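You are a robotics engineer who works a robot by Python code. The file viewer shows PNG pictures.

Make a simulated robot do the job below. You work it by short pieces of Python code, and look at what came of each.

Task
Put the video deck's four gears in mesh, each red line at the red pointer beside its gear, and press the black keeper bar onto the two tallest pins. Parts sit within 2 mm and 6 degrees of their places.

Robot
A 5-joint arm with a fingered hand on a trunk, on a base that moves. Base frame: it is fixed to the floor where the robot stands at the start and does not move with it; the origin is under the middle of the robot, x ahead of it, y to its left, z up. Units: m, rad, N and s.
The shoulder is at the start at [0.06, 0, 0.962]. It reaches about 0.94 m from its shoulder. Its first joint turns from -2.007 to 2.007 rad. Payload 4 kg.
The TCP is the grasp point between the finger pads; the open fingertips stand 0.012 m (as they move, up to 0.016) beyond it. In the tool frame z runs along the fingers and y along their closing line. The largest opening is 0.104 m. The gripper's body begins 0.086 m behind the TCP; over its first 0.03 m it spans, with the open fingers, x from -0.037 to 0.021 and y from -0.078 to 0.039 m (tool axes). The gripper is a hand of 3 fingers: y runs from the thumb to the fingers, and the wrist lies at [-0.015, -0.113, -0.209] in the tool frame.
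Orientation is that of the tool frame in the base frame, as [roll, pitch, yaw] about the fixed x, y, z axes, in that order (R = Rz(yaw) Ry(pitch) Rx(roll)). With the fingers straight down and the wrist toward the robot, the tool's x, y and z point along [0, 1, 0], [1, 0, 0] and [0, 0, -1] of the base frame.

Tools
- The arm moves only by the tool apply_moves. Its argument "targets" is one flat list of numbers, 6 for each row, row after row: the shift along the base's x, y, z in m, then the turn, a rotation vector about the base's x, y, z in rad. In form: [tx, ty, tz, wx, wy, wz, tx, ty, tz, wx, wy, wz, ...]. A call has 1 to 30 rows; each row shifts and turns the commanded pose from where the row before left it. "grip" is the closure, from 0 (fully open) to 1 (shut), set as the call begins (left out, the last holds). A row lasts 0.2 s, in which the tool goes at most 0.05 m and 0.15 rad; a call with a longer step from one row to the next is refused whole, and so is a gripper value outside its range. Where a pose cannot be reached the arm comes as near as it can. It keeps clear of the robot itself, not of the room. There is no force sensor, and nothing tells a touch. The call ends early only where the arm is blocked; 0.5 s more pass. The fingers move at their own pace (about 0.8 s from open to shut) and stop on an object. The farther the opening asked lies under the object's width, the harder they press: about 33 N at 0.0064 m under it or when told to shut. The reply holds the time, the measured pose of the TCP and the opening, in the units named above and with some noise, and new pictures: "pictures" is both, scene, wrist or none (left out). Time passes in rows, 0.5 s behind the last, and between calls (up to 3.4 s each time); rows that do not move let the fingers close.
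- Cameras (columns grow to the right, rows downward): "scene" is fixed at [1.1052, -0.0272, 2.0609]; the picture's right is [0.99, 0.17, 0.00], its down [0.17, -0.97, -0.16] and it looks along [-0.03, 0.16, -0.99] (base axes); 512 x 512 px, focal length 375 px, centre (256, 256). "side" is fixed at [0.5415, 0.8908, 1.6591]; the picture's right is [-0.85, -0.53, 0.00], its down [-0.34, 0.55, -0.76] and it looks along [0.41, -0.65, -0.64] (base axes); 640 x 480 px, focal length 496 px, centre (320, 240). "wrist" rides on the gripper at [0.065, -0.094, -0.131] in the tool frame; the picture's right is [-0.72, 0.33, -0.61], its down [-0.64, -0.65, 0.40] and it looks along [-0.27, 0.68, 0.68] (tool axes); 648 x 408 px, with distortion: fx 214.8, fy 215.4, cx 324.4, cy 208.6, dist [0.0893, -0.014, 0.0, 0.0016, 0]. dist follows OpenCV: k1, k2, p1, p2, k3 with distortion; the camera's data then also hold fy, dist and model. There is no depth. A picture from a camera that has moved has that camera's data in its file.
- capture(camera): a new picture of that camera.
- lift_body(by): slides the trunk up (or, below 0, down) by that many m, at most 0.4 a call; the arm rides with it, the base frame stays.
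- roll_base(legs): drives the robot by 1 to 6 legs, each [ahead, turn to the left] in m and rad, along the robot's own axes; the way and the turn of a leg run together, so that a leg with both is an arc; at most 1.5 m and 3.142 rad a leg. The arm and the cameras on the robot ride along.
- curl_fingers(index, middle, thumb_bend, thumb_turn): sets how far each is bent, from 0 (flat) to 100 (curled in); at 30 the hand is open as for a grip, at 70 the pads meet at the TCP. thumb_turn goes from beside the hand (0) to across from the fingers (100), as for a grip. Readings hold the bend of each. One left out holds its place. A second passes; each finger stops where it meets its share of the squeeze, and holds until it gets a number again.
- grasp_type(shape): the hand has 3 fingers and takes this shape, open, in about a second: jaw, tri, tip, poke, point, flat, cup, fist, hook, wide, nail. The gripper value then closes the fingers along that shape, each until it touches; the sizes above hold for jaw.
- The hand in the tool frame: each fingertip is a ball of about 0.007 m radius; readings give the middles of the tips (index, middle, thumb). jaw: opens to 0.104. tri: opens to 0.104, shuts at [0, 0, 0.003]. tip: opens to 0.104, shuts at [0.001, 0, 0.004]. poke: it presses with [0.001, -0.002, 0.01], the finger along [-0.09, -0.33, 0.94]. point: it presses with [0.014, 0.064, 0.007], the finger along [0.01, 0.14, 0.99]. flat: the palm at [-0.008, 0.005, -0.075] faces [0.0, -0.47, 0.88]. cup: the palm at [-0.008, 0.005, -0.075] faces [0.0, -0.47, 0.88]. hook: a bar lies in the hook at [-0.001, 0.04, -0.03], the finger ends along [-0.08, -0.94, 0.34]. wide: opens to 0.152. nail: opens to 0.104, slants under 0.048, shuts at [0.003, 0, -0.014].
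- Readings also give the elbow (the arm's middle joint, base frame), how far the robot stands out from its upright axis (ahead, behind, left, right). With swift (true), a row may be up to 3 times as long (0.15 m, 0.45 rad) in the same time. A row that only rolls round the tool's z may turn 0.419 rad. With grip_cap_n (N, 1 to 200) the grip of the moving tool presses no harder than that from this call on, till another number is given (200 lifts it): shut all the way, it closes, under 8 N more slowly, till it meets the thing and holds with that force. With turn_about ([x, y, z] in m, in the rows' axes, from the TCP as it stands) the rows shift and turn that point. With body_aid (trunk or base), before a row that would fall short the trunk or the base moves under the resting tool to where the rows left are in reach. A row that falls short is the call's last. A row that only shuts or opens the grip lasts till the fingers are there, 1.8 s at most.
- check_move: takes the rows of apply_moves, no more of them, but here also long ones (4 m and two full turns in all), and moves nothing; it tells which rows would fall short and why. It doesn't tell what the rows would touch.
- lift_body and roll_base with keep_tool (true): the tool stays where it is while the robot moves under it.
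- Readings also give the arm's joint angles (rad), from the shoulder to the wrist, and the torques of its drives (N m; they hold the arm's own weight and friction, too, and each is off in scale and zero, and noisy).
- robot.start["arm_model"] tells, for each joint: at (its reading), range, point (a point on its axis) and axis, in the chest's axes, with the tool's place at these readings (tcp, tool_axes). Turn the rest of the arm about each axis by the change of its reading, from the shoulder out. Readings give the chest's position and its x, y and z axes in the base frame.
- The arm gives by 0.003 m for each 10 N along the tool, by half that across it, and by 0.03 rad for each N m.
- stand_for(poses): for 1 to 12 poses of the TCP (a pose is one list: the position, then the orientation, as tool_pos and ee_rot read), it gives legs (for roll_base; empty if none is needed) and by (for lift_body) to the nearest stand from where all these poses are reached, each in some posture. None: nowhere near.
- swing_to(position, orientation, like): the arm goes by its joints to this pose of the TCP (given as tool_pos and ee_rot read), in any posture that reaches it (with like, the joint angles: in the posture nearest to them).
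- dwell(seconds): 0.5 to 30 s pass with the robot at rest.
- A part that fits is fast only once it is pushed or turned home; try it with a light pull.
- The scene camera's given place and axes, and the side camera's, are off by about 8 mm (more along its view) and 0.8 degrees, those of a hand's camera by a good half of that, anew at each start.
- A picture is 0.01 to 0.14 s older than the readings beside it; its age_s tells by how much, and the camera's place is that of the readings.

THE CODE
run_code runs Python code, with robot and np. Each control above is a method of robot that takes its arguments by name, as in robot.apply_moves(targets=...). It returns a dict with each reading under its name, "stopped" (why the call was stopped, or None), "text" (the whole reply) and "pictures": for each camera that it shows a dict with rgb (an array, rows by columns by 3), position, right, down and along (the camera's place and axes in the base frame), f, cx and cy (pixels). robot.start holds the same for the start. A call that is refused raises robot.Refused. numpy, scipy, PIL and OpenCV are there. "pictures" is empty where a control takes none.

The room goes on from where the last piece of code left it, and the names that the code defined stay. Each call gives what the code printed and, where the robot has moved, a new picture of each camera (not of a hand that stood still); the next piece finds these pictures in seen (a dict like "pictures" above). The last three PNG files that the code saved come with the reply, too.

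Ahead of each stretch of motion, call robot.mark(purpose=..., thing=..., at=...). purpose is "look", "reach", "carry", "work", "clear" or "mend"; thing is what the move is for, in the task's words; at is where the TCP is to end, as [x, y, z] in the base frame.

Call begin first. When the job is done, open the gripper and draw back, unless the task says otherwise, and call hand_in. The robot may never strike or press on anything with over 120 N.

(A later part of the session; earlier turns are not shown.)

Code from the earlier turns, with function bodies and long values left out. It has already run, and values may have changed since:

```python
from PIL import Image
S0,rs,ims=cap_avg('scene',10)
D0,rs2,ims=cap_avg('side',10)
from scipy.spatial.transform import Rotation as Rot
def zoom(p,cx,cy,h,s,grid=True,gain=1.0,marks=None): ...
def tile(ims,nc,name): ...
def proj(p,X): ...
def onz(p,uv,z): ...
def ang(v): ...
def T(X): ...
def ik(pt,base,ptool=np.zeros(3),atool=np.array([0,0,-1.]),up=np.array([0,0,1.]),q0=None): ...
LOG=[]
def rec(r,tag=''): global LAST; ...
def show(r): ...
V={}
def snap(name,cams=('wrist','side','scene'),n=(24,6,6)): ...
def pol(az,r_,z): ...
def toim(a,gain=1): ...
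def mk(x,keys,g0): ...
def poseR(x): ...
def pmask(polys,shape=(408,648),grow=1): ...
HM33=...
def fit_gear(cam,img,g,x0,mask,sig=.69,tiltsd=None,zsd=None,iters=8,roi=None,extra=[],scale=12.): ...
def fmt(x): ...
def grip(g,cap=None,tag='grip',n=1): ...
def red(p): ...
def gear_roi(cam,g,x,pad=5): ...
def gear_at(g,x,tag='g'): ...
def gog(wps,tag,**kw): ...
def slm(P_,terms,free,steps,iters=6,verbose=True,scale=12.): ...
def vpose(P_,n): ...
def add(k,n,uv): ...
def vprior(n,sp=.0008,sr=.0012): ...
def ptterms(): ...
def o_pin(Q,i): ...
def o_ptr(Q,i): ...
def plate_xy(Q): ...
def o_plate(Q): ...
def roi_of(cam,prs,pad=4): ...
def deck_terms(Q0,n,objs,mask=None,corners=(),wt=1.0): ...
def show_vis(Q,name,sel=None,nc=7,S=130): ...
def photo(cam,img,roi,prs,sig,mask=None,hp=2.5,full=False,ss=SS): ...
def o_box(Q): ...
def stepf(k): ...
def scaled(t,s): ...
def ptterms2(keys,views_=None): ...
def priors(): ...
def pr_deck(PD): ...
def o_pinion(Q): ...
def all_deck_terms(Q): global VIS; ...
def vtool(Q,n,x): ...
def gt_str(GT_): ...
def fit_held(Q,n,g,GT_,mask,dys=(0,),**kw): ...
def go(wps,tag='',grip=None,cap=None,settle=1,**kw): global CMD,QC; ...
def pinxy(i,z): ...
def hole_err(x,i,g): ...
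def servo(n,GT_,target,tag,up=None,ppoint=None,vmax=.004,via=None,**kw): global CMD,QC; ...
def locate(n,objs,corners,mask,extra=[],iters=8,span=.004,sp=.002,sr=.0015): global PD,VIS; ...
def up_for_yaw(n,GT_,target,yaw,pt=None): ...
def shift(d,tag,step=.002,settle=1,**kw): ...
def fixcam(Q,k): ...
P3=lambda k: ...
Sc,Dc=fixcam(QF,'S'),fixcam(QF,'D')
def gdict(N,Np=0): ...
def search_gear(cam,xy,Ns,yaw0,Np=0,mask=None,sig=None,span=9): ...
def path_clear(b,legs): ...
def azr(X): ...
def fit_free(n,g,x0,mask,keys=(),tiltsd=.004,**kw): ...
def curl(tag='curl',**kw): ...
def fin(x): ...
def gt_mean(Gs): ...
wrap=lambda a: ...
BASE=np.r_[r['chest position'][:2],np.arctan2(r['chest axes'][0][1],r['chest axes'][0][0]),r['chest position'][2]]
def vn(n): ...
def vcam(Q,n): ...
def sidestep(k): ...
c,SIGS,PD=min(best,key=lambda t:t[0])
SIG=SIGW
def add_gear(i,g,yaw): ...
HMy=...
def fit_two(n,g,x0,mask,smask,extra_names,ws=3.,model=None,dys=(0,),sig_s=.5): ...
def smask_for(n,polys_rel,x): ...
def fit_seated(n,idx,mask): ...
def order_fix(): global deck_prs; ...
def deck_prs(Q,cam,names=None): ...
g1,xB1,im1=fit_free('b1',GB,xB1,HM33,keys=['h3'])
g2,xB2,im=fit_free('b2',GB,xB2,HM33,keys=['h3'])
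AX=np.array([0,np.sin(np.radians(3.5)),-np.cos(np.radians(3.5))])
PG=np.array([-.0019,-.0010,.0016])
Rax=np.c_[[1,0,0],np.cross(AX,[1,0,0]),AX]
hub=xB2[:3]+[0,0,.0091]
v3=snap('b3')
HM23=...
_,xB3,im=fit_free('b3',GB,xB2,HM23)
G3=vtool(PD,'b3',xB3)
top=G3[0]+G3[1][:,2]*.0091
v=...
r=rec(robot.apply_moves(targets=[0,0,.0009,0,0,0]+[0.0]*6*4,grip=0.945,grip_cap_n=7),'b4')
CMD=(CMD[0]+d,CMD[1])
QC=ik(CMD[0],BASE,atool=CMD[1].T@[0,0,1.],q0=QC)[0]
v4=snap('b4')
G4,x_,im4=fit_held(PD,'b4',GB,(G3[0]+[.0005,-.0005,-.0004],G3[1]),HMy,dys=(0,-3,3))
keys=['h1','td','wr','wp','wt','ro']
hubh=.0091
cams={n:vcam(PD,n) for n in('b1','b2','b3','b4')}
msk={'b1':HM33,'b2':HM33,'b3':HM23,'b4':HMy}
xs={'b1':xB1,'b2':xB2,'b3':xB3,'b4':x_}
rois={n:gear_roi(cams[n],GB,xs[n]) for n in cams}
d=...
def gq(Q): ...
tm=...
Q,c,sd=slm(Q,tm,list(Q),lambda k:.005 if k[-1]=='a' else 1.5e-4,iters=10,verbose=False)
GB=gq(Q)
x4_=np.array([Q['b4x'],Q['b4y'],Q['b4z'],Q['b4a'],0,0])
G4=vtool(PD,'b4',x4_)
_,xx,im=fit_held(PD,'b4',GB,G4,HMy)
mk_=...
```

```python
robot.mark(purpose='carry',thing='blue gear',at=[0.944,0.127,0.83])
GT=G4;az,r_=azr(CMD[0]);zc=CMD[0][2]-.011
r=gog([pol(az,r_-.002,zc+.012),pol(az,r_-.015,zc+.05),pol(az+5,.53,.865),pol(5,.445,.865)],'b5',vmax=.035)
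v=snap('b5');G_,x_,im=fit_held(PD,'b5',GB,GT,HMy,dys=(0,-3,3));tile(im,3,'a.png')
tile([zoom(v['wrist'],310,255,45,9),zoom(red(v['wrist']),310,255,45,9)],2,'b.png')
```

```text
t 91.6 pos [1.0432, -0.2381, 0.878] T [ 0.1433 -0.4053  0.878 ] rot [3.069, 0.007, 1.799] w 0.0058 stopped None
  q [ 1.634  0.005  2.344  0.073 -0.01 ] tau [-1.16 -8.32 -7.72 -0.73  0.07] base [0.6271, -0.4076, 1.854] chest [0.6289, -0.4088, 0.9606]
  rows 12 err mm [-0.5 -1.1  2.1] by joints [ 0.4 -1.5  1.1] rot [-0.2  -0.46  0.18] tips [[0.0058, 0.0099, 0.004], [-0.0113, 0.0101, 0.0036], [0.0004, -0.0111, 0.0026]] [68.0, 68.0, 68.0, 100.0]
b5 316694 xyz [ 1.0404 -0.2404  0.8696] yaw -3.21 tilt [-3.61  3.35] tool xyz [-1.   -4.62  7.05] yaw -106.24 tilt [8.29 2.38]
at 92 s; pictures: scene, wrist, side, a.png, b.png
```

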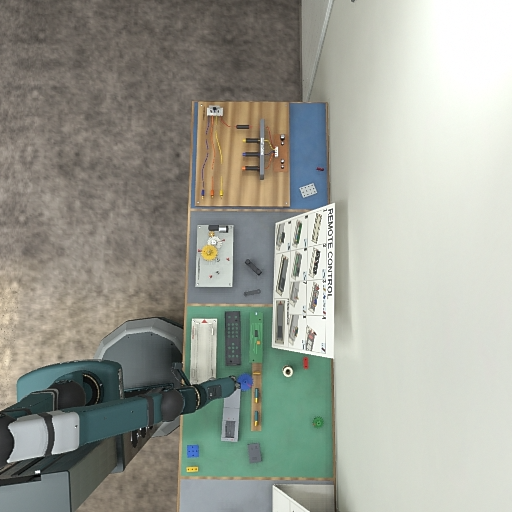

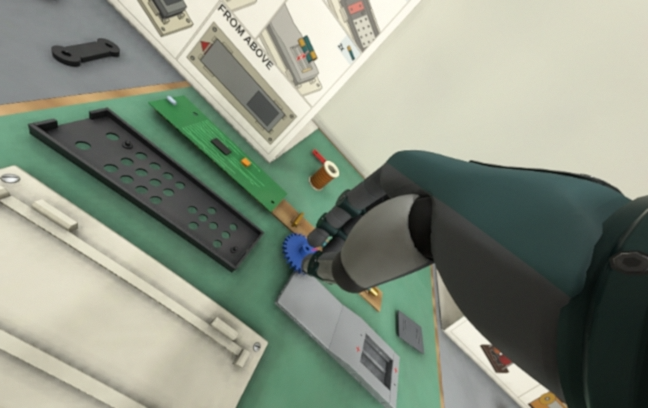

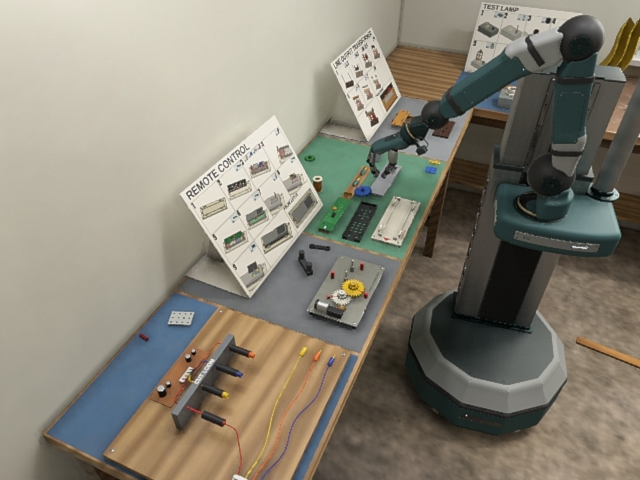

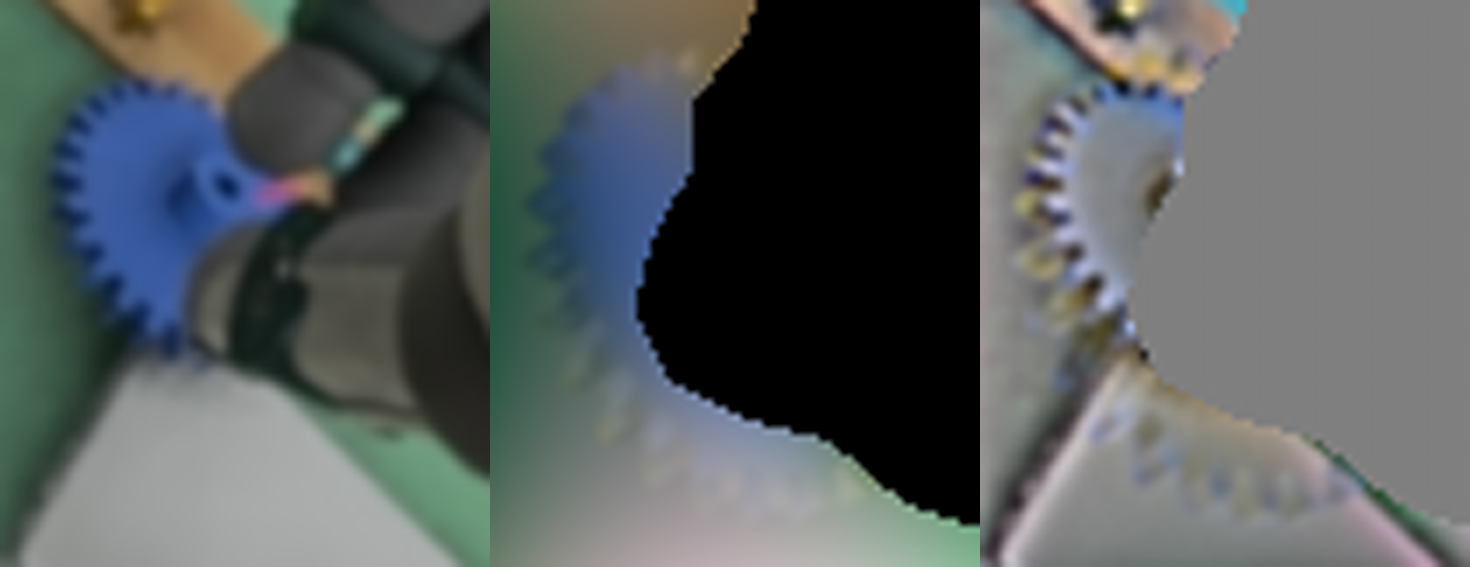

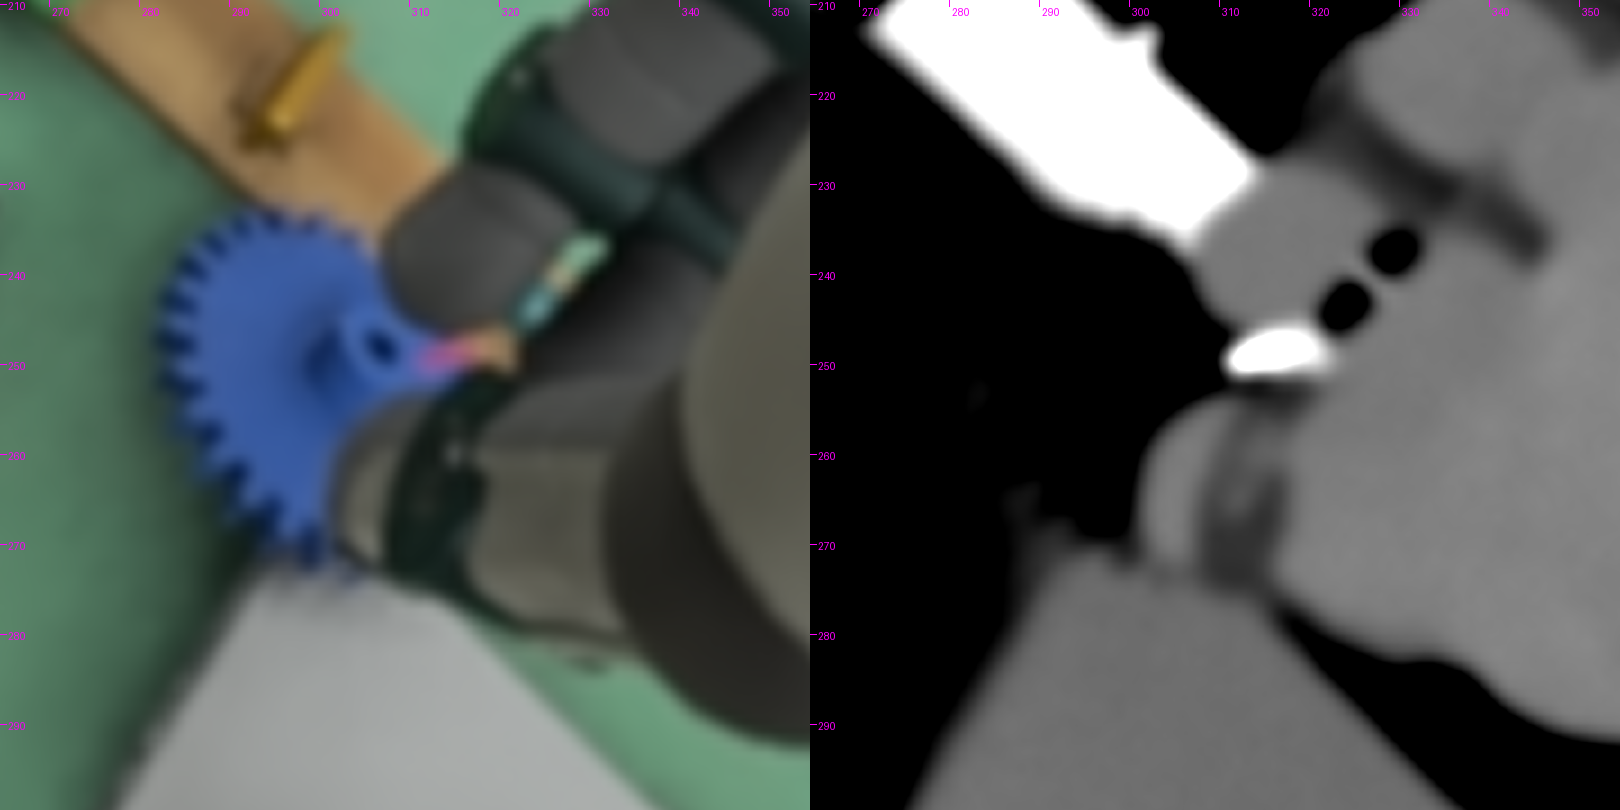

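```python
v=V['b5'];cm=vcam(PD,'b5')
tile([zoom(v['scene'],243,390,36,12),zoom(V['y14']['scene'] if False else S0,243,390,36,12)],2,'a.png')
tile([zoom(v['side'],368,186,30,14),zoom(D0,368,186,30,14)],2,'b.png')
best=[]
hole=(306.8,248.2)
for zt_,tx in((.795,0),(.80,-10),(.803,-15)):
    X=onz(cm,hole,zt_);a=ang(onz(cm,(316,248.6),zt_-.009)-X)
    for dy in(-5,0,5):
        xx=np.r_[X,np.radians([a+dy,tx,0])];xx[:3]-=poseR(xx)@[0,0,.009]
        x,c,sd,im=fit_gear(cm,cm['f32'],GB,xx,pmask([[(301,265),(303,256),(312,252),(321,251),(318,246),(310,245),(306,237),(312,229),(330,200),(380,170),(420,320),(322,281),(303,273)]]),sig=SIG,iters=14,roi=(276,227,322,280));best.append((c,x,im))
best.sort(key=lambda t:t[0])
for c,x,im in best[:4]: print(round(c),fmt(x),T(x[:3]))
tile(best[0][2],3,'c.png');xB5=best[0][1]
```

```text
81852 xyz [ 1.0988 -0.2485  0.7944] yaw -29.00 tilt [-5.1  7.9] [ 0.1965 -0.4246  0.7944]
82473 xyz [ 1.0984 -0.2484  0.795 ] yaw -28.96 tilt [-5.24  7.74] [ 0.1961 -0.4244  0.795 ]
82899 xyz [ 1.1004 -0.2489  0.7925] yaw -28.67 tilt [-4.59  7.42] [ 0.198  -0.4253  0.7925]
85137 xyz [ 1.1013 -0.2491  0.7914] yaw -42.38 tilt [-4.7  7.2] [ 0.1989 -0.4256  0.7914]
at 92 s; pictures: a.png, b.png, c.png
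```

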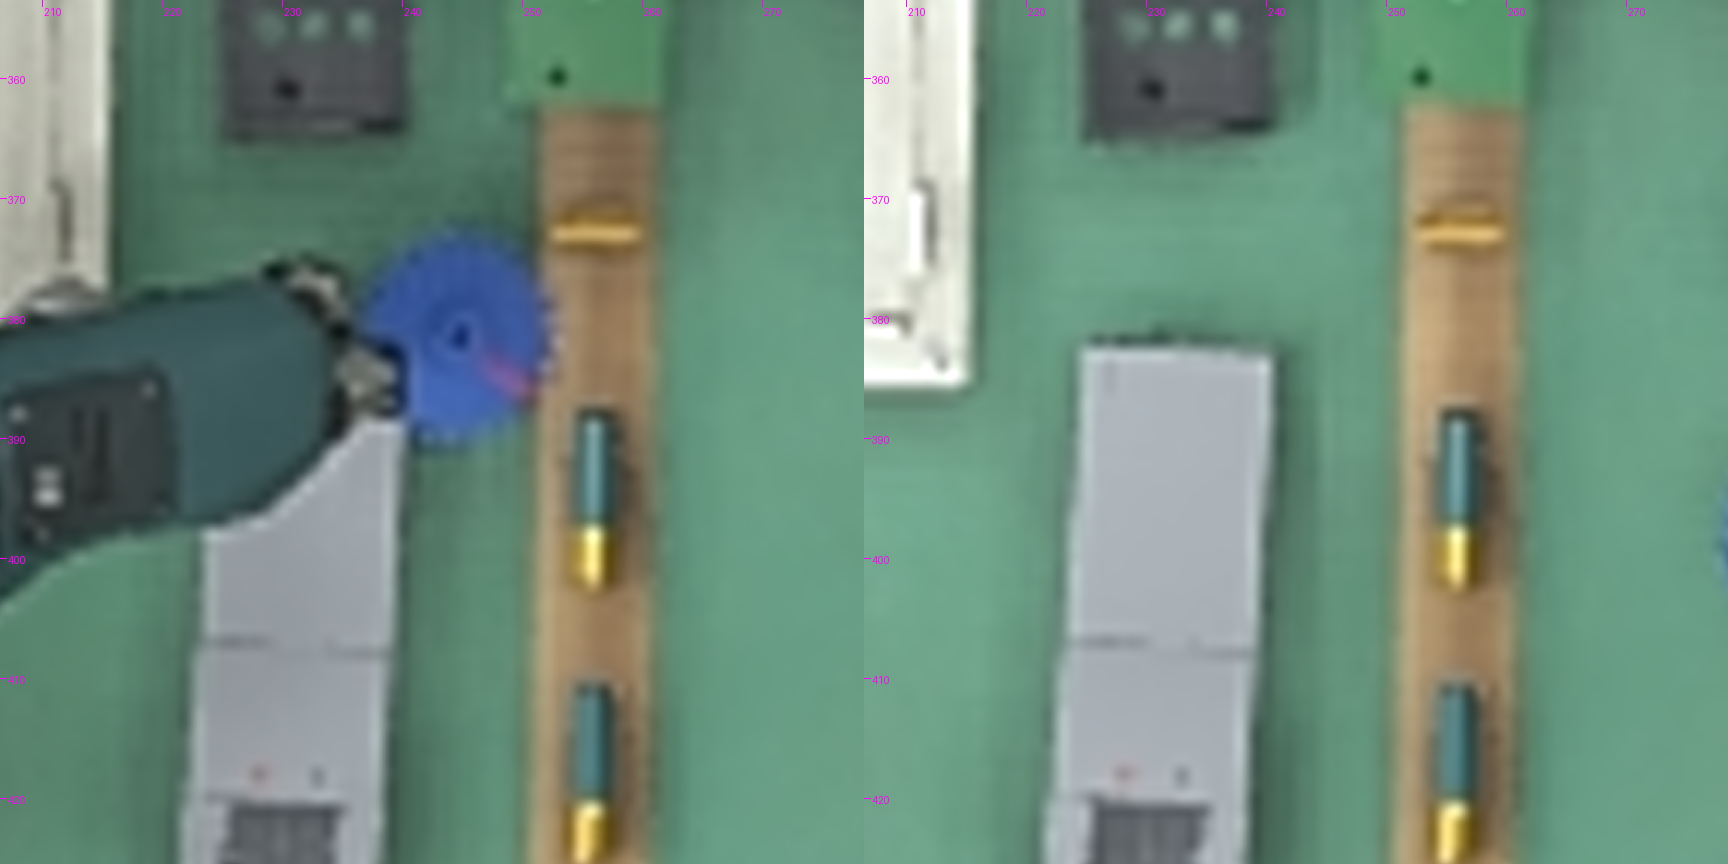

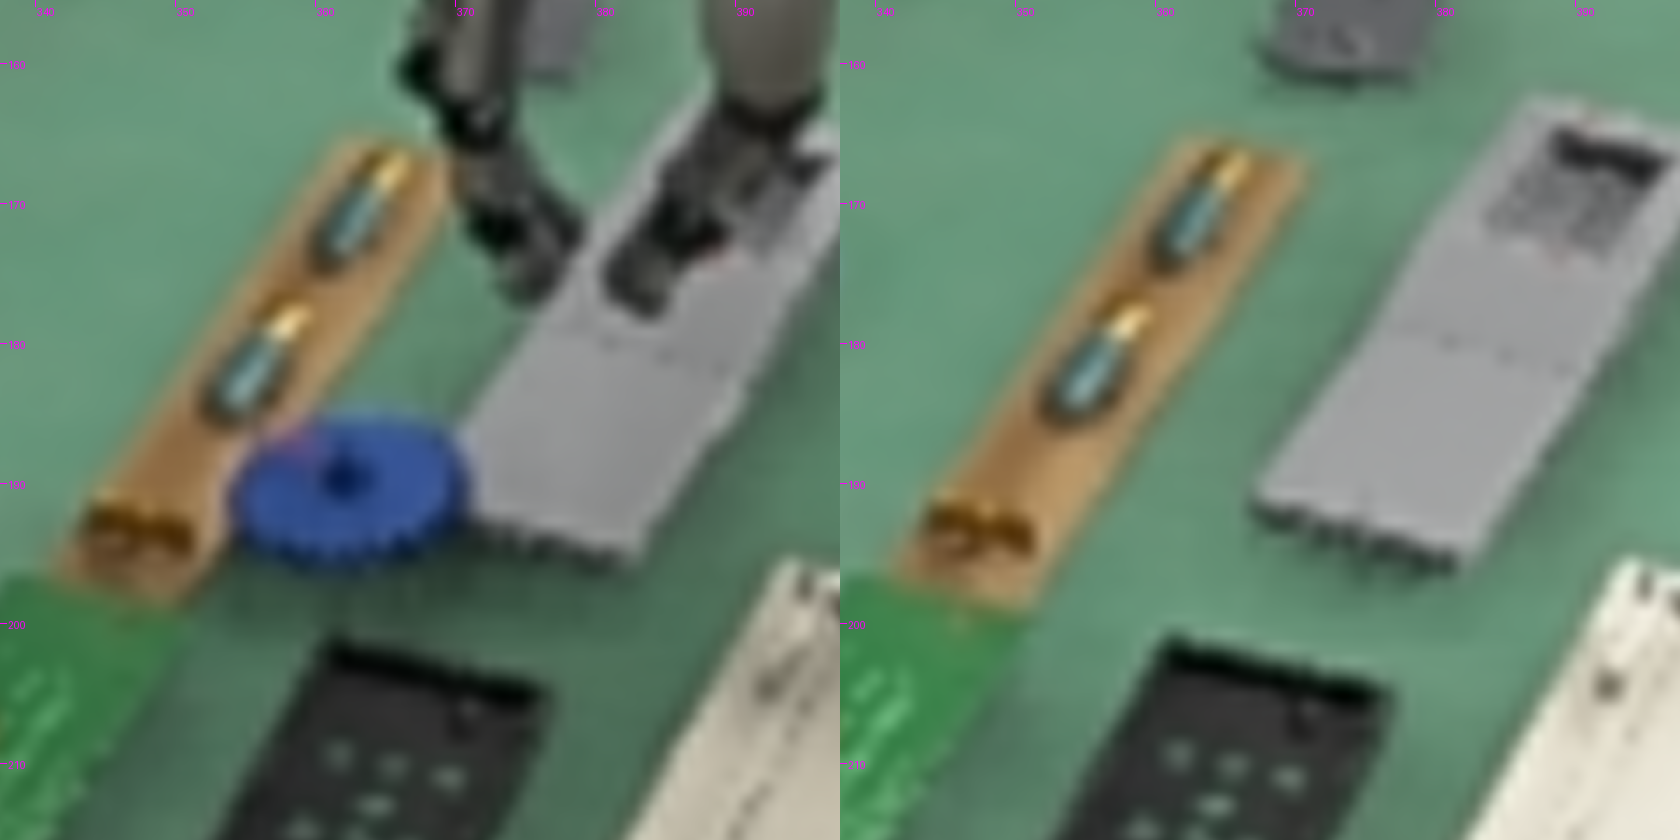

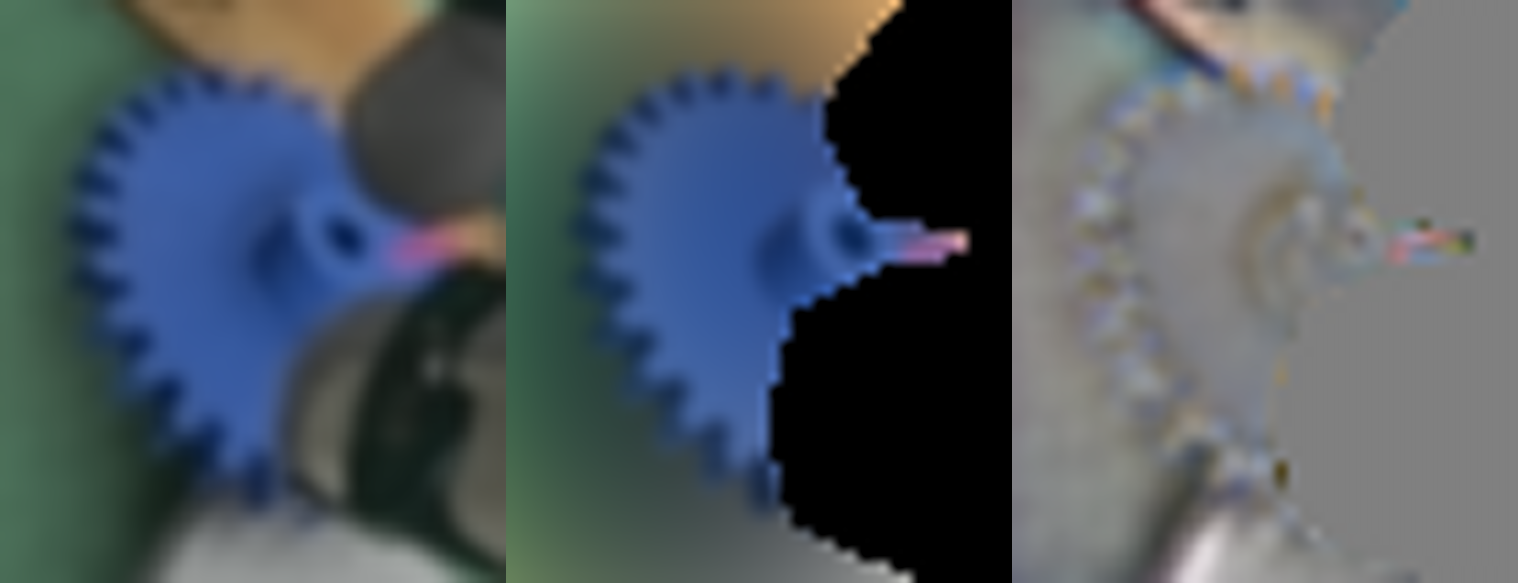

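```python
import inspect
names=[k for k,v in globals().items() if callable(v) and not k.startswith('_') and getattr(v,'__module__',None) in ('__main__',None,'builtins')]
v=V['b5']
toim(v['wrist']['f32']).resize((1296,816),Image.BICUBIC).save('a.png')
toim(v['side']['f32']).resize((1280,960),Image.BICUBIC).save('b.png')
toim(v['scene']['f32']).resize((1024,1024),Image.BICUBIC).save('c.png')
```

```text
at 92 s; pictures: a.png, b.png, c.png
```

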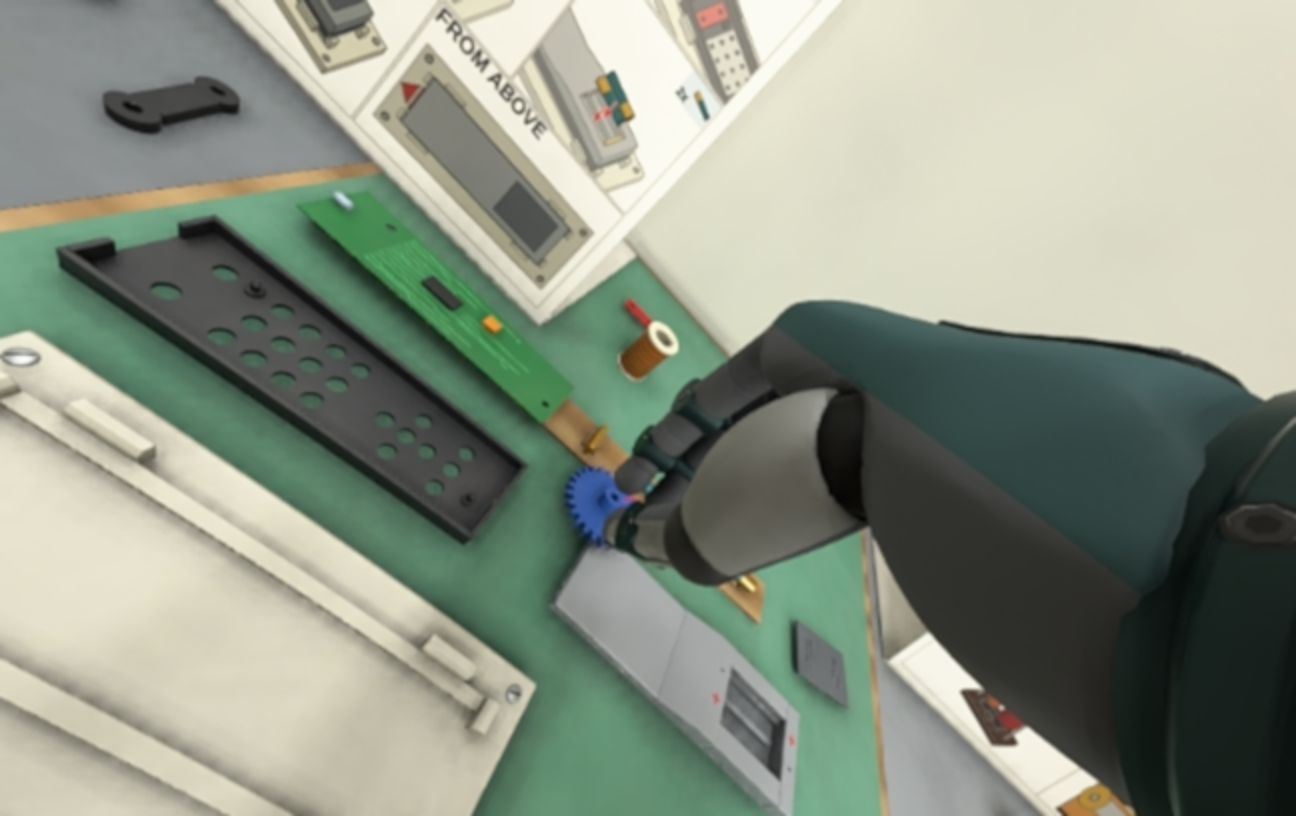

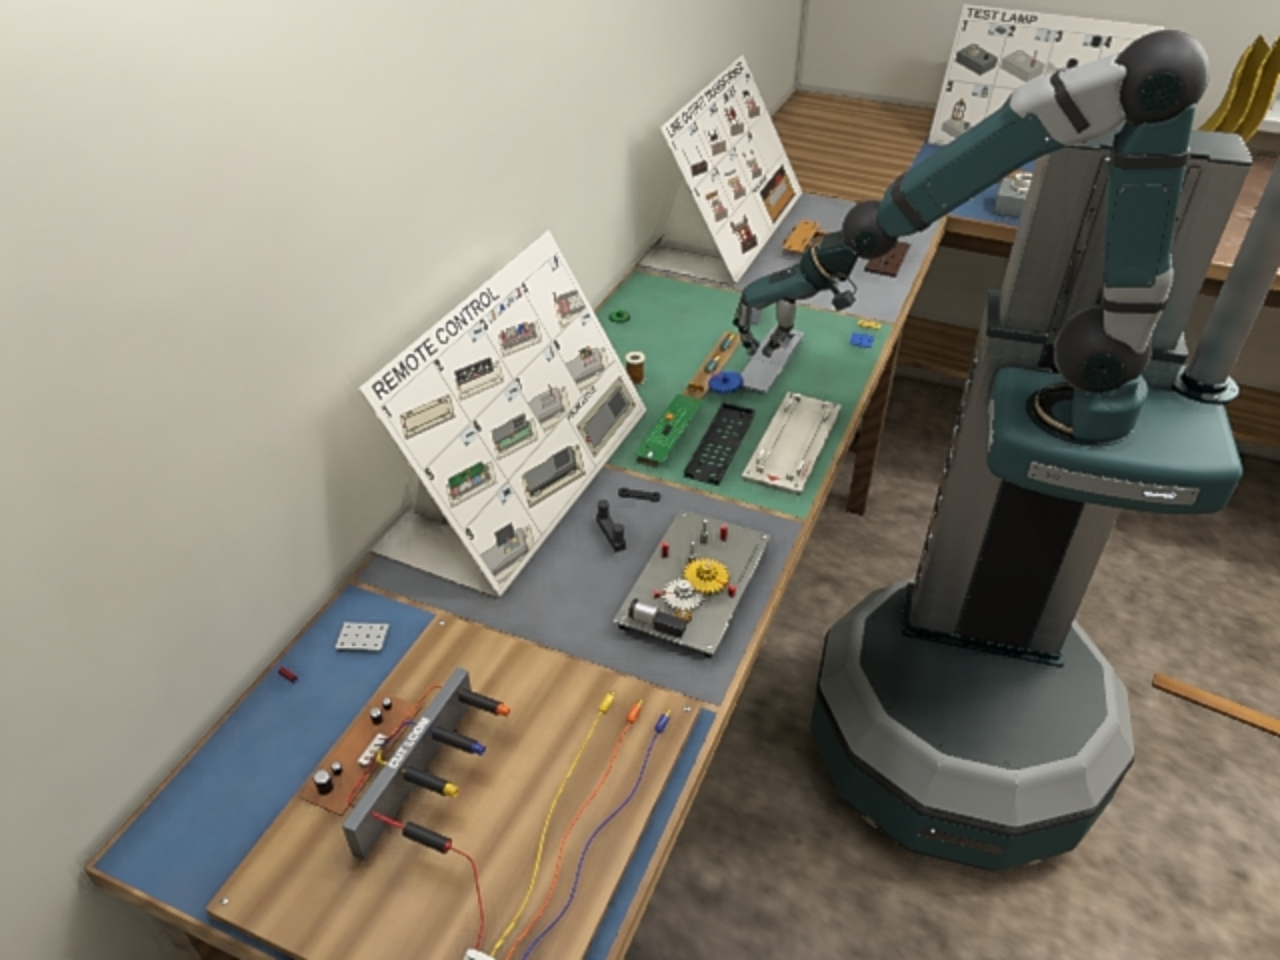

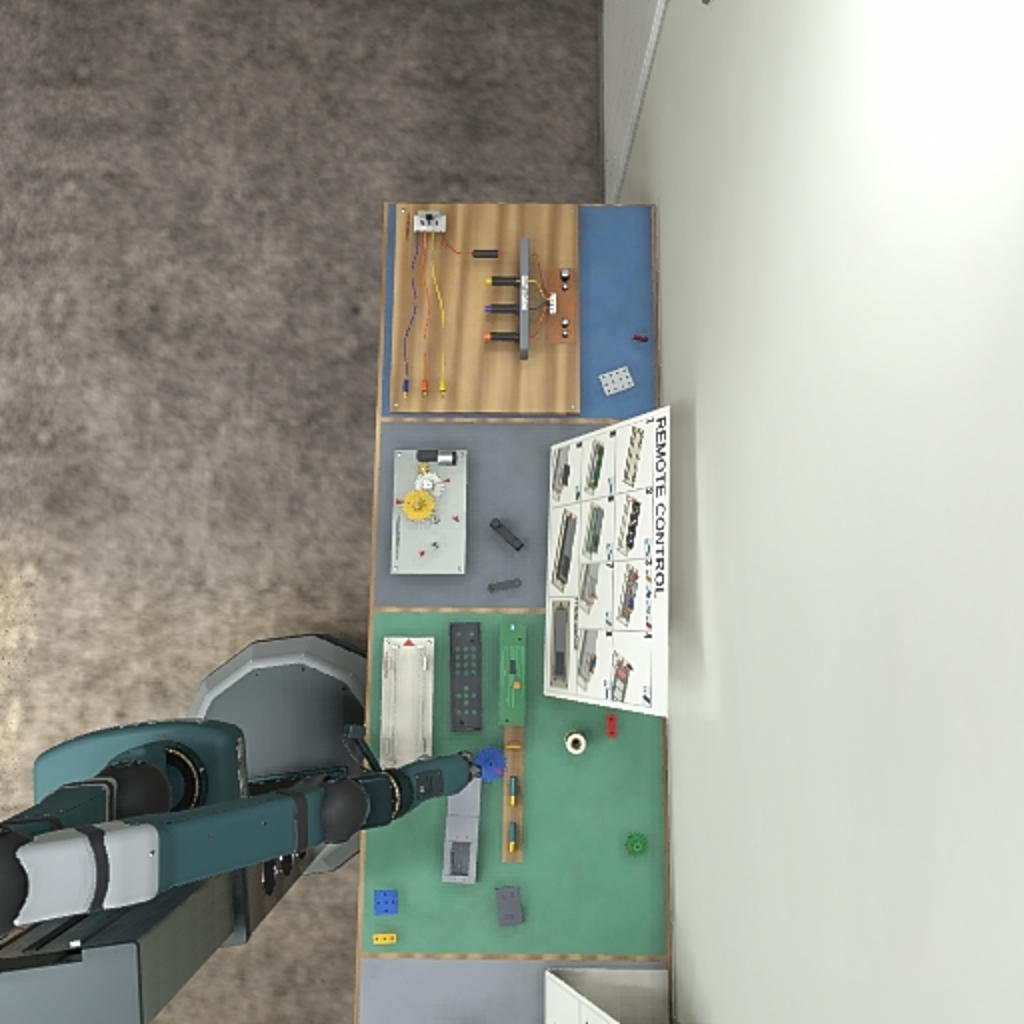

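```python
for tag,r in LOG:
    print(tag.ljust(14),r['t'],np.round(r['tool_pos'],4),r['width'],r.get('bend'),np.round(np.array([r['fingertips'][k] for k in r['fingertips']])*1e3,1).tolist() if isinstance(r['fingertips'],dict) else np.round(np.array(r['fingertips'])*1e3,1).tolist())
v=V['b5']
c=proj(vcam(PD,'b5'),xB5[:3])[0]
cs=proj(Dc,xB5[:3])[0];cc=proj(Sc,xB5[:3])[0]
tile([zoom(v['wrist'],c[0],c[1],50,6),zoom(v['side'],cs[0],cs[1],30,10),zoom(v['scene'],cc[0],cc[1],30,10)],3,'a.png')
```

```text
drive1         5.9 [0.4084 0.7802 1.0936] 0.1037 [30.0, 30.0, 30.0, 97.0] [[5.7, 57.9, 3.3], [-11.1, 58.0, 4.0], [-0.1, -58.9, 1.7]]
swing          10.9 [0.8547 0.2939 0.9202] 0.0328 [57.0, 58.0, 58.0, 100.0] [[6.2, 23.9, 3.9], [-10.7, 23.1, 3.2], [0.2, -24.6, 3.5]]
w2             12.4 [0.9982 0.2612 0.8437] 0.0332 [57.0, 58.0, 58.0, 100.0] [[6.2, 23.9, 3.9], [-10.7, 23.1, 3.2], [0.2, -24.6, 3.5]]
w3             13.5 [1.0539 0.2595 0.8209] 0.0332 [57.0, 58.0, 58.0, 100.0] [[6.2, 23.9, 3.9], [-10.7, 23.1, 3.2], [0.2, -24.6, 3.5]]
w4             14.6 [1.0016 0.2801 0.8197] 0.0332 [57.0, 58.0, 58.0, 100.0] [[6.2, 23.9, 3.9], [-10.7, 23.1, 3.2], [0.2, -24.6, 3.5]]
w5             15.7 [0.9989 0.2825 0.8033] 0.0332 [57.0, 58.0, 58.0, 100.0] [[6.2, 23.9, 3.9], [-10.7, 23.1, 3.2], [0.2, -24.6, 3.5]]
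grip           17.5 [1.0001 0.2813 0.8028] 0.006 [71.0, 66.0, 67.0, 100.0] [[6.0, 6.7, 3.5], [-11.5, 12.2, 3.6], [1.2, -11.3, 2.6]]
lift           19.3 [0.9993 0.2806 0.8634] 0.004 [72.0, 65.0, 69.0, 100.0] [[5.0, 1.9, 1.1], [-12.8, 12.0, 4.8], [1.4, -5.5, 1.7]]
drive          23.0 [ 1.138  -0.3188  0.8624] 0.0023 [72.0, 65.0, 71.0, 100.0] [[5.5, 1.3, 1.9], [-12.8, 12.0, 4.8], [0.9, -7.3, 3.2]]
w9             25.8 [1.0289 0.0314 0.931 ] 0.001 [72.0, 65.0, 70.0, 100.0] [[5.1, 0.0, 2.3], [-12.8, 12.0, 4.8], [0.3, -6.6, 2.5]]
w10            27.3 [0.9826 0.1341 0.9278] 0.001 [72.0, 65.0, 70.0, 100.0] [[5.1, 0.0, 2.3], [-12.8, 12.0, 4.8], [0.3, -6.6, 2.5]]
w11            28.8 [0.9175 0.1853 0.8483] 0.001 [72.0, 65.0, 70.0, 100.0] [[5.1, 0.0, 2.3], [-12.8, 12.0, 4.8], [0.3, -6.6, 2.5]]
drive          30.1 [0.9167 0.1832 0.8471] 0.0018 [72.0, 65.0, 69.0, 100.0] [[5.1, 0.0, 2.3], [-12.8, 12.0, 4.8], [-0.5, -7.3, 1.8]]
w13            30.8 [0.918  0.1828 0.846 ] 0.0023 [72.0, 65.0, 69.0, 100.0] [[5.1, 0.0, 2.3], [-12.8, 12.0, 4.8], [-0.5, -7.3, 1.8]]
w14            31.9 [0.9173 0.1814 0.8382] 0.0026 [72.0, 66.0, 69.0, 100.0] [[5.3, -1.2, 2.8], [-12.8, 12.0, 4.8], [-0.5, -7.3, 1.8]]
w15            33.2 [0.9168 0.1817 0.829 ] 0.0026 [72.0, 65.0, 69.0, 100.0] [[4.6, 0.3, 1.7], [-12.8, 12.0, 4.8], [-0.5, -7.3, 1.8]]
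w16            34.4 [0.9175 0.1832 0.8224] 0.0031 [72.0, 66.0, 69.0, 100.0] [[5.1, -0.8, 1.0], [-12.3, 12.2, 3.8], [1.1, -6.6, 1.3]]
grip           35.7 [0.9178 0.1829 0.8205] 0.0204 [61.0, 62.0, 62.0, 100.0] [[6.2, 18.8, 4.0], [-11.1, 16.8, 3.6], [0.1, -17.7, 1.3]]
w17            37.0 [0.9213 0.1706 0.8705] 0.019 [63.0, 64.0, 62.0, 100.0] [[5.1, 16.0, 3.7], [-10.8, 16.1, 2.7], [-0.4, -16.9, 2.6]]
tuck           39.2 [ 1.0359 -0.0589  0.925 ] 0.0308 [57.0, 58.0, 58.0, 100.0] [[5.9, 23.9, 3.8], [-10.8, 23.5, 3.5], [-0.6, -25.6, 2.9]]
drive          48.0 [1.056  0.8209 0.9269] 0.0308 [57.0, 58.0, 58.0, 100.0] [[5.9, 23.9, 3.8], [-10.8, 23.5, 3.5], [-0.6, -25.6, 2.9]]
y1             50.1 [1.1503 0.651  0.8376] 0.0308 [57.0, 58.0, 58.0, 100.0] [[5.9, 23.9, 3.8], [-10.8, 23.5, 3.5], [-0.6, -25.6, 2.9]]
y2             51.3 [1.1963 0.6293 0.8239] 0.0308 [57.0, 58.0, 58.0, 100.0] [[5.9, 23.9, 3.8], [-10.8, 23.5, 3.5], [-0.6, -25.6, 2.9]]
y3             52.5 [1.1952 0.629  0.8045] 0.0308 [57.0, 58.0, 58.0, 100.0] [[5.9, 23.9, 3.8], [-10.8, 23.5, 3.5], [-0.6, -25.6, 2.9]]
curl           53.8 [1.1952 0.629  0.8048] 0.0125 [61.0, 62.0, 63.0, 100.0] [[7.8, 17.4, 4.7], [-11.5, 17.2, 5.0], [0.9, -8.8, 0.8]]
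y5             55.3 [1.1969 0.6282 0.804 ] 0.0261 [60.0, 60.0, 60.0, 100.0] [[6.4, 20.3, 4.0], [-11.4, 20.5, 3.8], [0.2, -19.6, 2.5]]
grip           56.8 [1.1966 0.6283 0.8044] 0.0065 [70.0, 68.0, 66.0, 100.0] [[5.3, 7.8, 4.2], [-11.2, 8.9, 4.1], [1.0, -12.4, 2.9]]
y7             58.3 [1.1923 0.6308 0.8434] 0.007 [70.0, 69.0, 66.0, 100.0] [[5.3, 7.8, 4.2], [-12.7, 9.1, 3.7], [-0.3, -11.4, 2.2]]
y8             61.6 [0.8532 0.6281 0.9324] 0.0063 [69.0, 69.0, 66.0, 100.0] [[5.3, 7.8, 4.2], [-11.7, 8.8, 4.5], [-0.1, -12.6, 2.4]]
drive          69.1 [ 1.1184 -0.1661  0.9317] 0.0045 [69.0, 68.0, 67.0, 100.0] [[5.3, 7.8, 4.2], [-11.0, 9.1, 4.4], [-0.1, -12.6, 2.4]]
drive          70.7 [ 1.1598 -0.3092  0.9325] 0.0045 [69.0, 68.0, 67.0, 100.0] [[5.3, 7.8, 4.2], [-11.0, 9.1, 4.4], [-0.1, -12.6, 2.4]]
y10            73.7 [0.9808 0.0991 0.8815] 0.0045 [69.0, 68.0, 67.0, 100.0] [[5.3, 7.8, 4.2], [-11.0, 9.1, 4.4], [-0.1, -12.6, 2.4]]
y11            75.5 [0.9116 0.1488 0.8592] 0.0045 [69.0, 68.0, 67.0, 100.0] [[5.3, 7.8, 4.2], [-11.0, 9.1, 4.4], [-0.1, -12.6, 2.4]]
y12            76.7 [0.9117 0.1474 0.8489] 0.0045 [69.0, 68.0, 67.0, 100.0] [[5.3, 7.8, 4.2], [-11.0, 9.1, 4.4], [-0.1, -12.6, 2.4]]
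y13            78.7 [0.9126 0.1461 0.8312] 0.0045 [68.0, 68.0, 67.0, 100.0] [[6.7, 8.8, 3.7], [-11.0, 9.1, 4.4], [-0.1, -12.6, 2.4]]
grip           79.9 [0.9127 0.1458 0.8314] 0.0177 [62.0, 63.0, 63.0, 100.0] [[5.7, 16.8, 3.3], [-10.7, 17.3, 3.3], [-0.5, -17.6, 3.0]]
y14            81.0 [0.9236 0.1272 0.875 ] 0.0177 [63.0, 63.0, 63.0, 100.0] [[5.4, 16.3, 4.4], [-10.7, 17.3, 3.3], [-0.5, -17.6, 3.0]]
b1             84.5 [ 1.2042 -0.301   0.8399] 0.0319 [57.0, 57.0, 58.0, 100.0] [[6.4, 23.7, 4.3], [-12.1, 24.2, 3.6], [0.2, -24.3, 3.2]]
b2             85.6 [ 1.2401 -0.2791  0.809 ] 0.0319 [57.0, 57.0, 58.0, 100.0] [[6.4, 23.7, 4.3], [-12.1, 24.2, 3.6], [0.2, -24.3, 3.2]]
b3             86.9 [ 1.2413 -0.2786  0.7991] 0.0249 [61.0, 61.0, 60.0, 100.0] [[5.8, 18.4, 4.4], [-10.3, 19.6, 3.4], [-0.6, -19.0, 3.3]]
b4             88.9 [ 1.2412 -0.2786  0.7992] 0.0074 [70.0, 68.0, 66.0, 100.0] [[6.0, 6.8, 3.6], [-11.3, 10.1, 3.6], [-0.1, -11.2, 2.6]]
b5             91.6 [ 1.0432 -0.2381  0.878 ] 0.0058 [68.0, 68.0, 68.0, 100.0] [[5.8, 9.9, 4.0], [-11.3, 10.1, 3.6], [0.4, -11.1, 2.6]]
at 92 s; pictures: a.png
```

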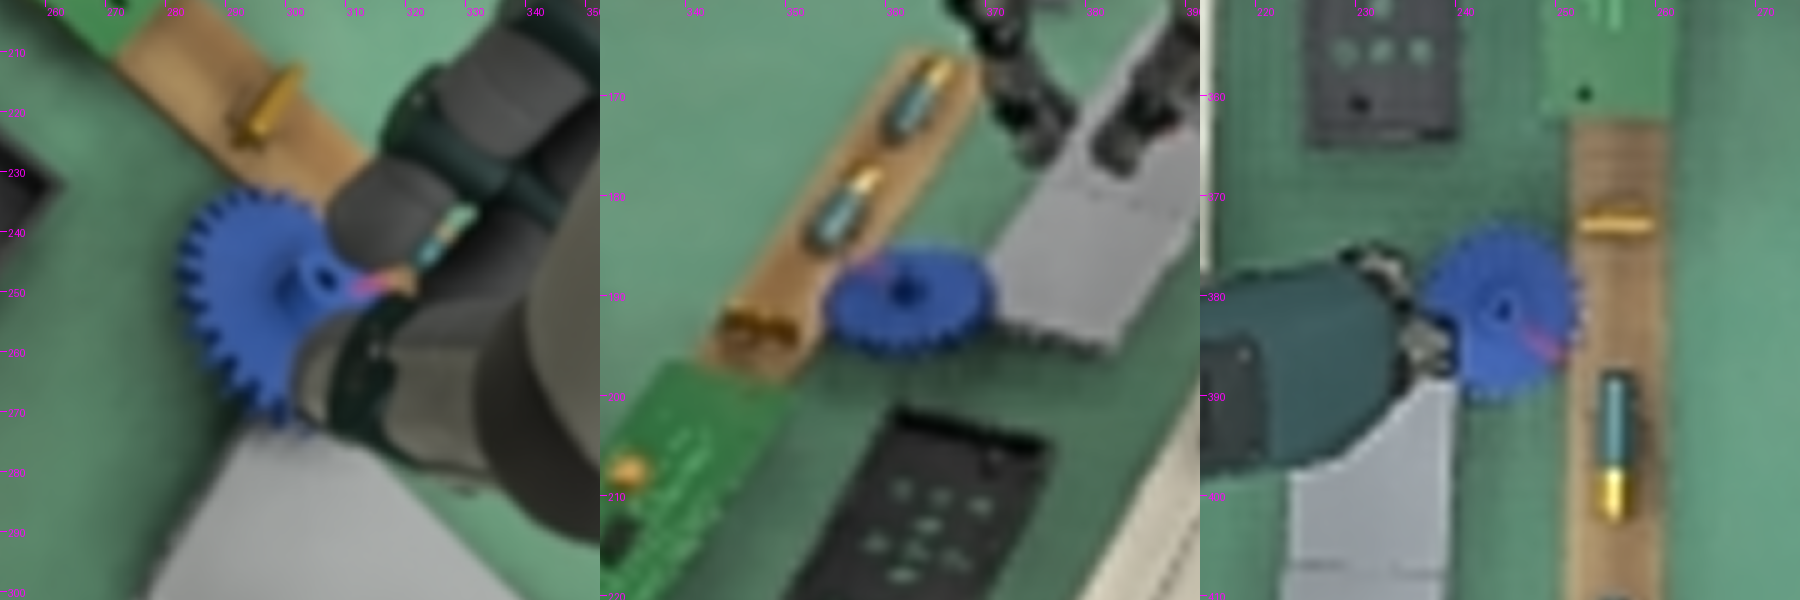

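```python
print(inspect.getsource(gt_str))
print(gt_str(GT))
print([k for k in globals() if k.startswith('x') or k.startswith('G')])
for n in ['b2','b3','b4']:
    print(n,[round(PD.get(k,0)*1e3,2) for k in vn(n)], V[n]['cmd'][0], vpose(PD,n)[0])
ims=[]
for n in ['y3','y6','y7','b3','b4']:
    ims.append(zoom(V[n]['wrist'],305,255,60,5))
tile(ims,3,'a.png')
print(HM33 if not isinstance(HM33,np.ndarray) else HM33.shape, type(HMy), type(HM23))
```

```text
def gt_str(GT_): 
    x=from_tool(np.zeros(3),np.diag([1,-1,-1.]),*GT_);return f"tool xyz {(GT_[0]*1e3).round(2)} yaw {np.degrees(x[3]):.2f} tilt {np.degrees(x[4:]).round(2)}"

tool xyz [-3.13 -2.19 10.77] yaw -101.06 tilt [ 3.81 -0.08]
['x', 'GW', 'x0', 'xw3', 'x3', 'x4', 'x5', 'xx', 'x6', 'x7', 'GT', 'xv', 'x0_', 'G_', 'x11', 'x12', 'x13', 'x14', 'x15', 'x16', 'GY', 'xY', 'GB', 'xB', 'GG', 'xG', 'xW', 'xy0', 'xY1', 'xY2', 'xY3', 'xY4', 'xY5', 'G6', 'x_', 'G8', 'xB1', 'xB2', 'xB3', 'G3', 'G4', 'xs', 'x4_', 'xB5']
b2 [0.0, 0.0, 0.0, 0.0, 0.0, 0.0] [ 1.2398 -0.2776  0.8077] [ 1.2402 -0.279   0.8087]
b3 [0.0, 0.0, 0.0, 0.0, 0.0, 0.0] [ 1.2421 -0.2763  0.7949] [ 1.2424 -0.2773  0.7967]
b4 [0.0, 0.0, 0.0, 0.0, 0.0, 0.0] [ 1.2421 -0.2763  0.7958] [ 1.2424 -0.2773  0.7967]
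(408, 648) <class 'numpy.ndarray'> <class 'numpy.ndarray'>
at 92 s; pictures: a.png
```

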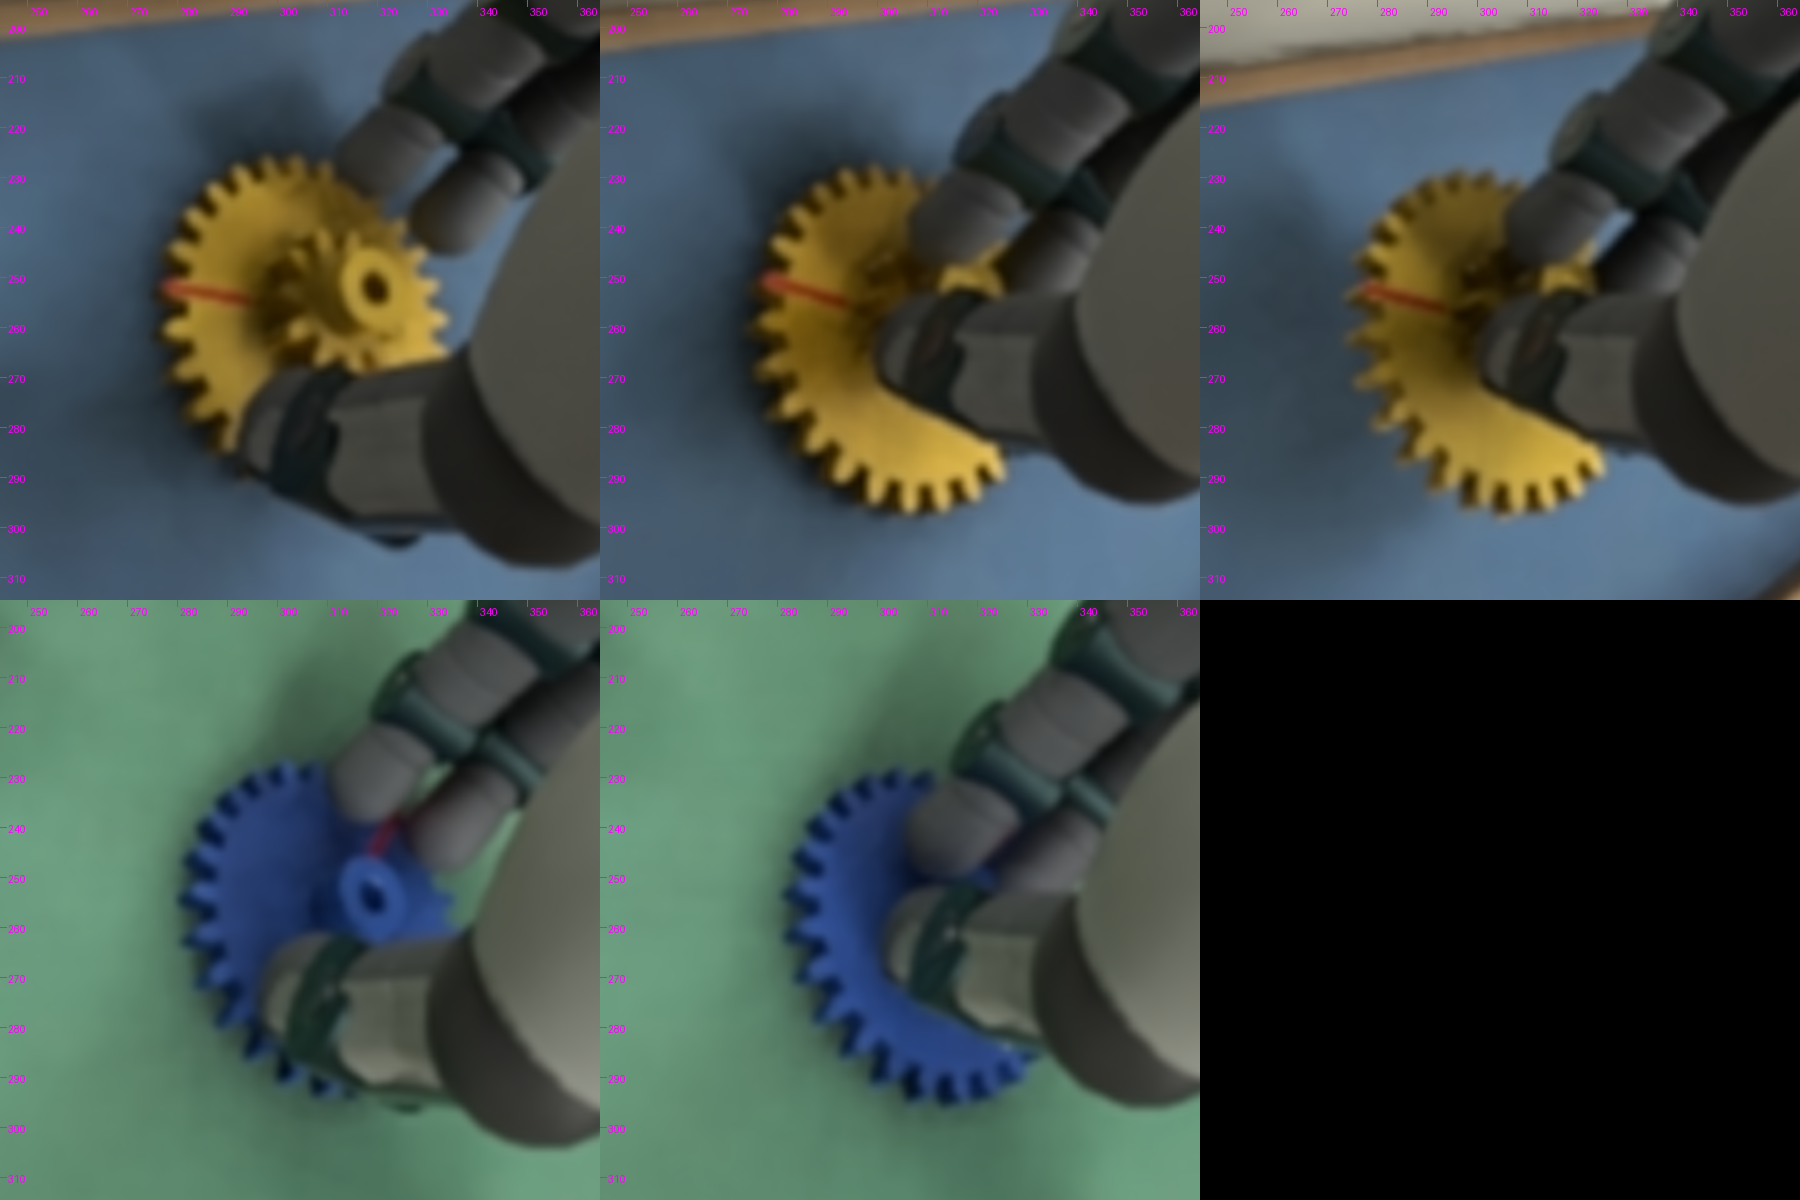

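```python
nB=poseR(xB5)[:,2];print(nB,azr(xB5))
PW=np.array([-.0022,-.0016,.0107])     # wheel-top centre in the tool frame at the grasp
def approach_axis(pt,ptool,n):
    q,p,R,e=ik(pt,BASE,ptool,AX,up=n,q0=QC);return R.T@[0,0,1.],p,R,q,e
at,p,R,q,e=approach_axis(xB5[:3]+nB*.016,PW,nB);print(at,p,q,e)
_,pg,_,_,_=approach_axis(xB5[:3],PW,nB)
robot.mark(purpose='mend',thing='blue gear',at=[float(v) for v in pg])
r=go([xB5[:3]+nB*.045+np.array([-.012,.002,0]),xB5[:3]+nB*.016],'c1',grip=.68,cap=6,ptool=PW,atool=at,cyl=False,vmax=.022)
snap('c1')
g,xC1,im=fit_free('c1',GB,xB5,HM33,tiltsd=1e3)
print(gt_str(vtool(PD,'c1',xC1)))
tile(im,3,'a.png')
```

```text
[0.1372 0.0885 0.9866] (np.float64(2.489701232911065), np.float64(0.4975395506892656))
[-0.0491 -0.0953 -0.9942] [ 1.1028 -0.2438  0.8206] [ 1.664   0.3103  2.0744  0.2044 -0.0935] 2.522981823460668e-15
t 93.0 pos [1.1015, -0.2438, 0.8226] T [ 0.1999 -0.4204  0.8226] rot [-3.051, 0.051, 1.842] w 0.0327 stopped None
  q [ 1.663  0.307  2.077  0.202 -0.094] tau [ -0.36 -13.06  -6.67  -0.71  -0.01] base [0.6271, -0.4076, 1.854] chest [0.6288, -0.4088, 0.9606]
  rows 6 err mm [-1.3 -0.   2. ] by joints [-0.3  0.4  0.9] rot [ 0.02 -0.18  0.08] tips [[0.0058, 0.0239, 0.0041], [-0.0107, 0.0231, 0.0038], [0.0003, -0.0259, 0.0036]] [57.0, 58.0, 58.0, 100.0]
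c1 124783 xyz [ 1.0988 -0.2482  0.7941] yaw -28.87 tilt [-5.    7.62] {}
tool xyz [-2.29 -2.3  27.88] yaw -134.27 tilt [ 3.39 -0.06]
at 93 s; pictures: scene, wrist, side, a.png
```

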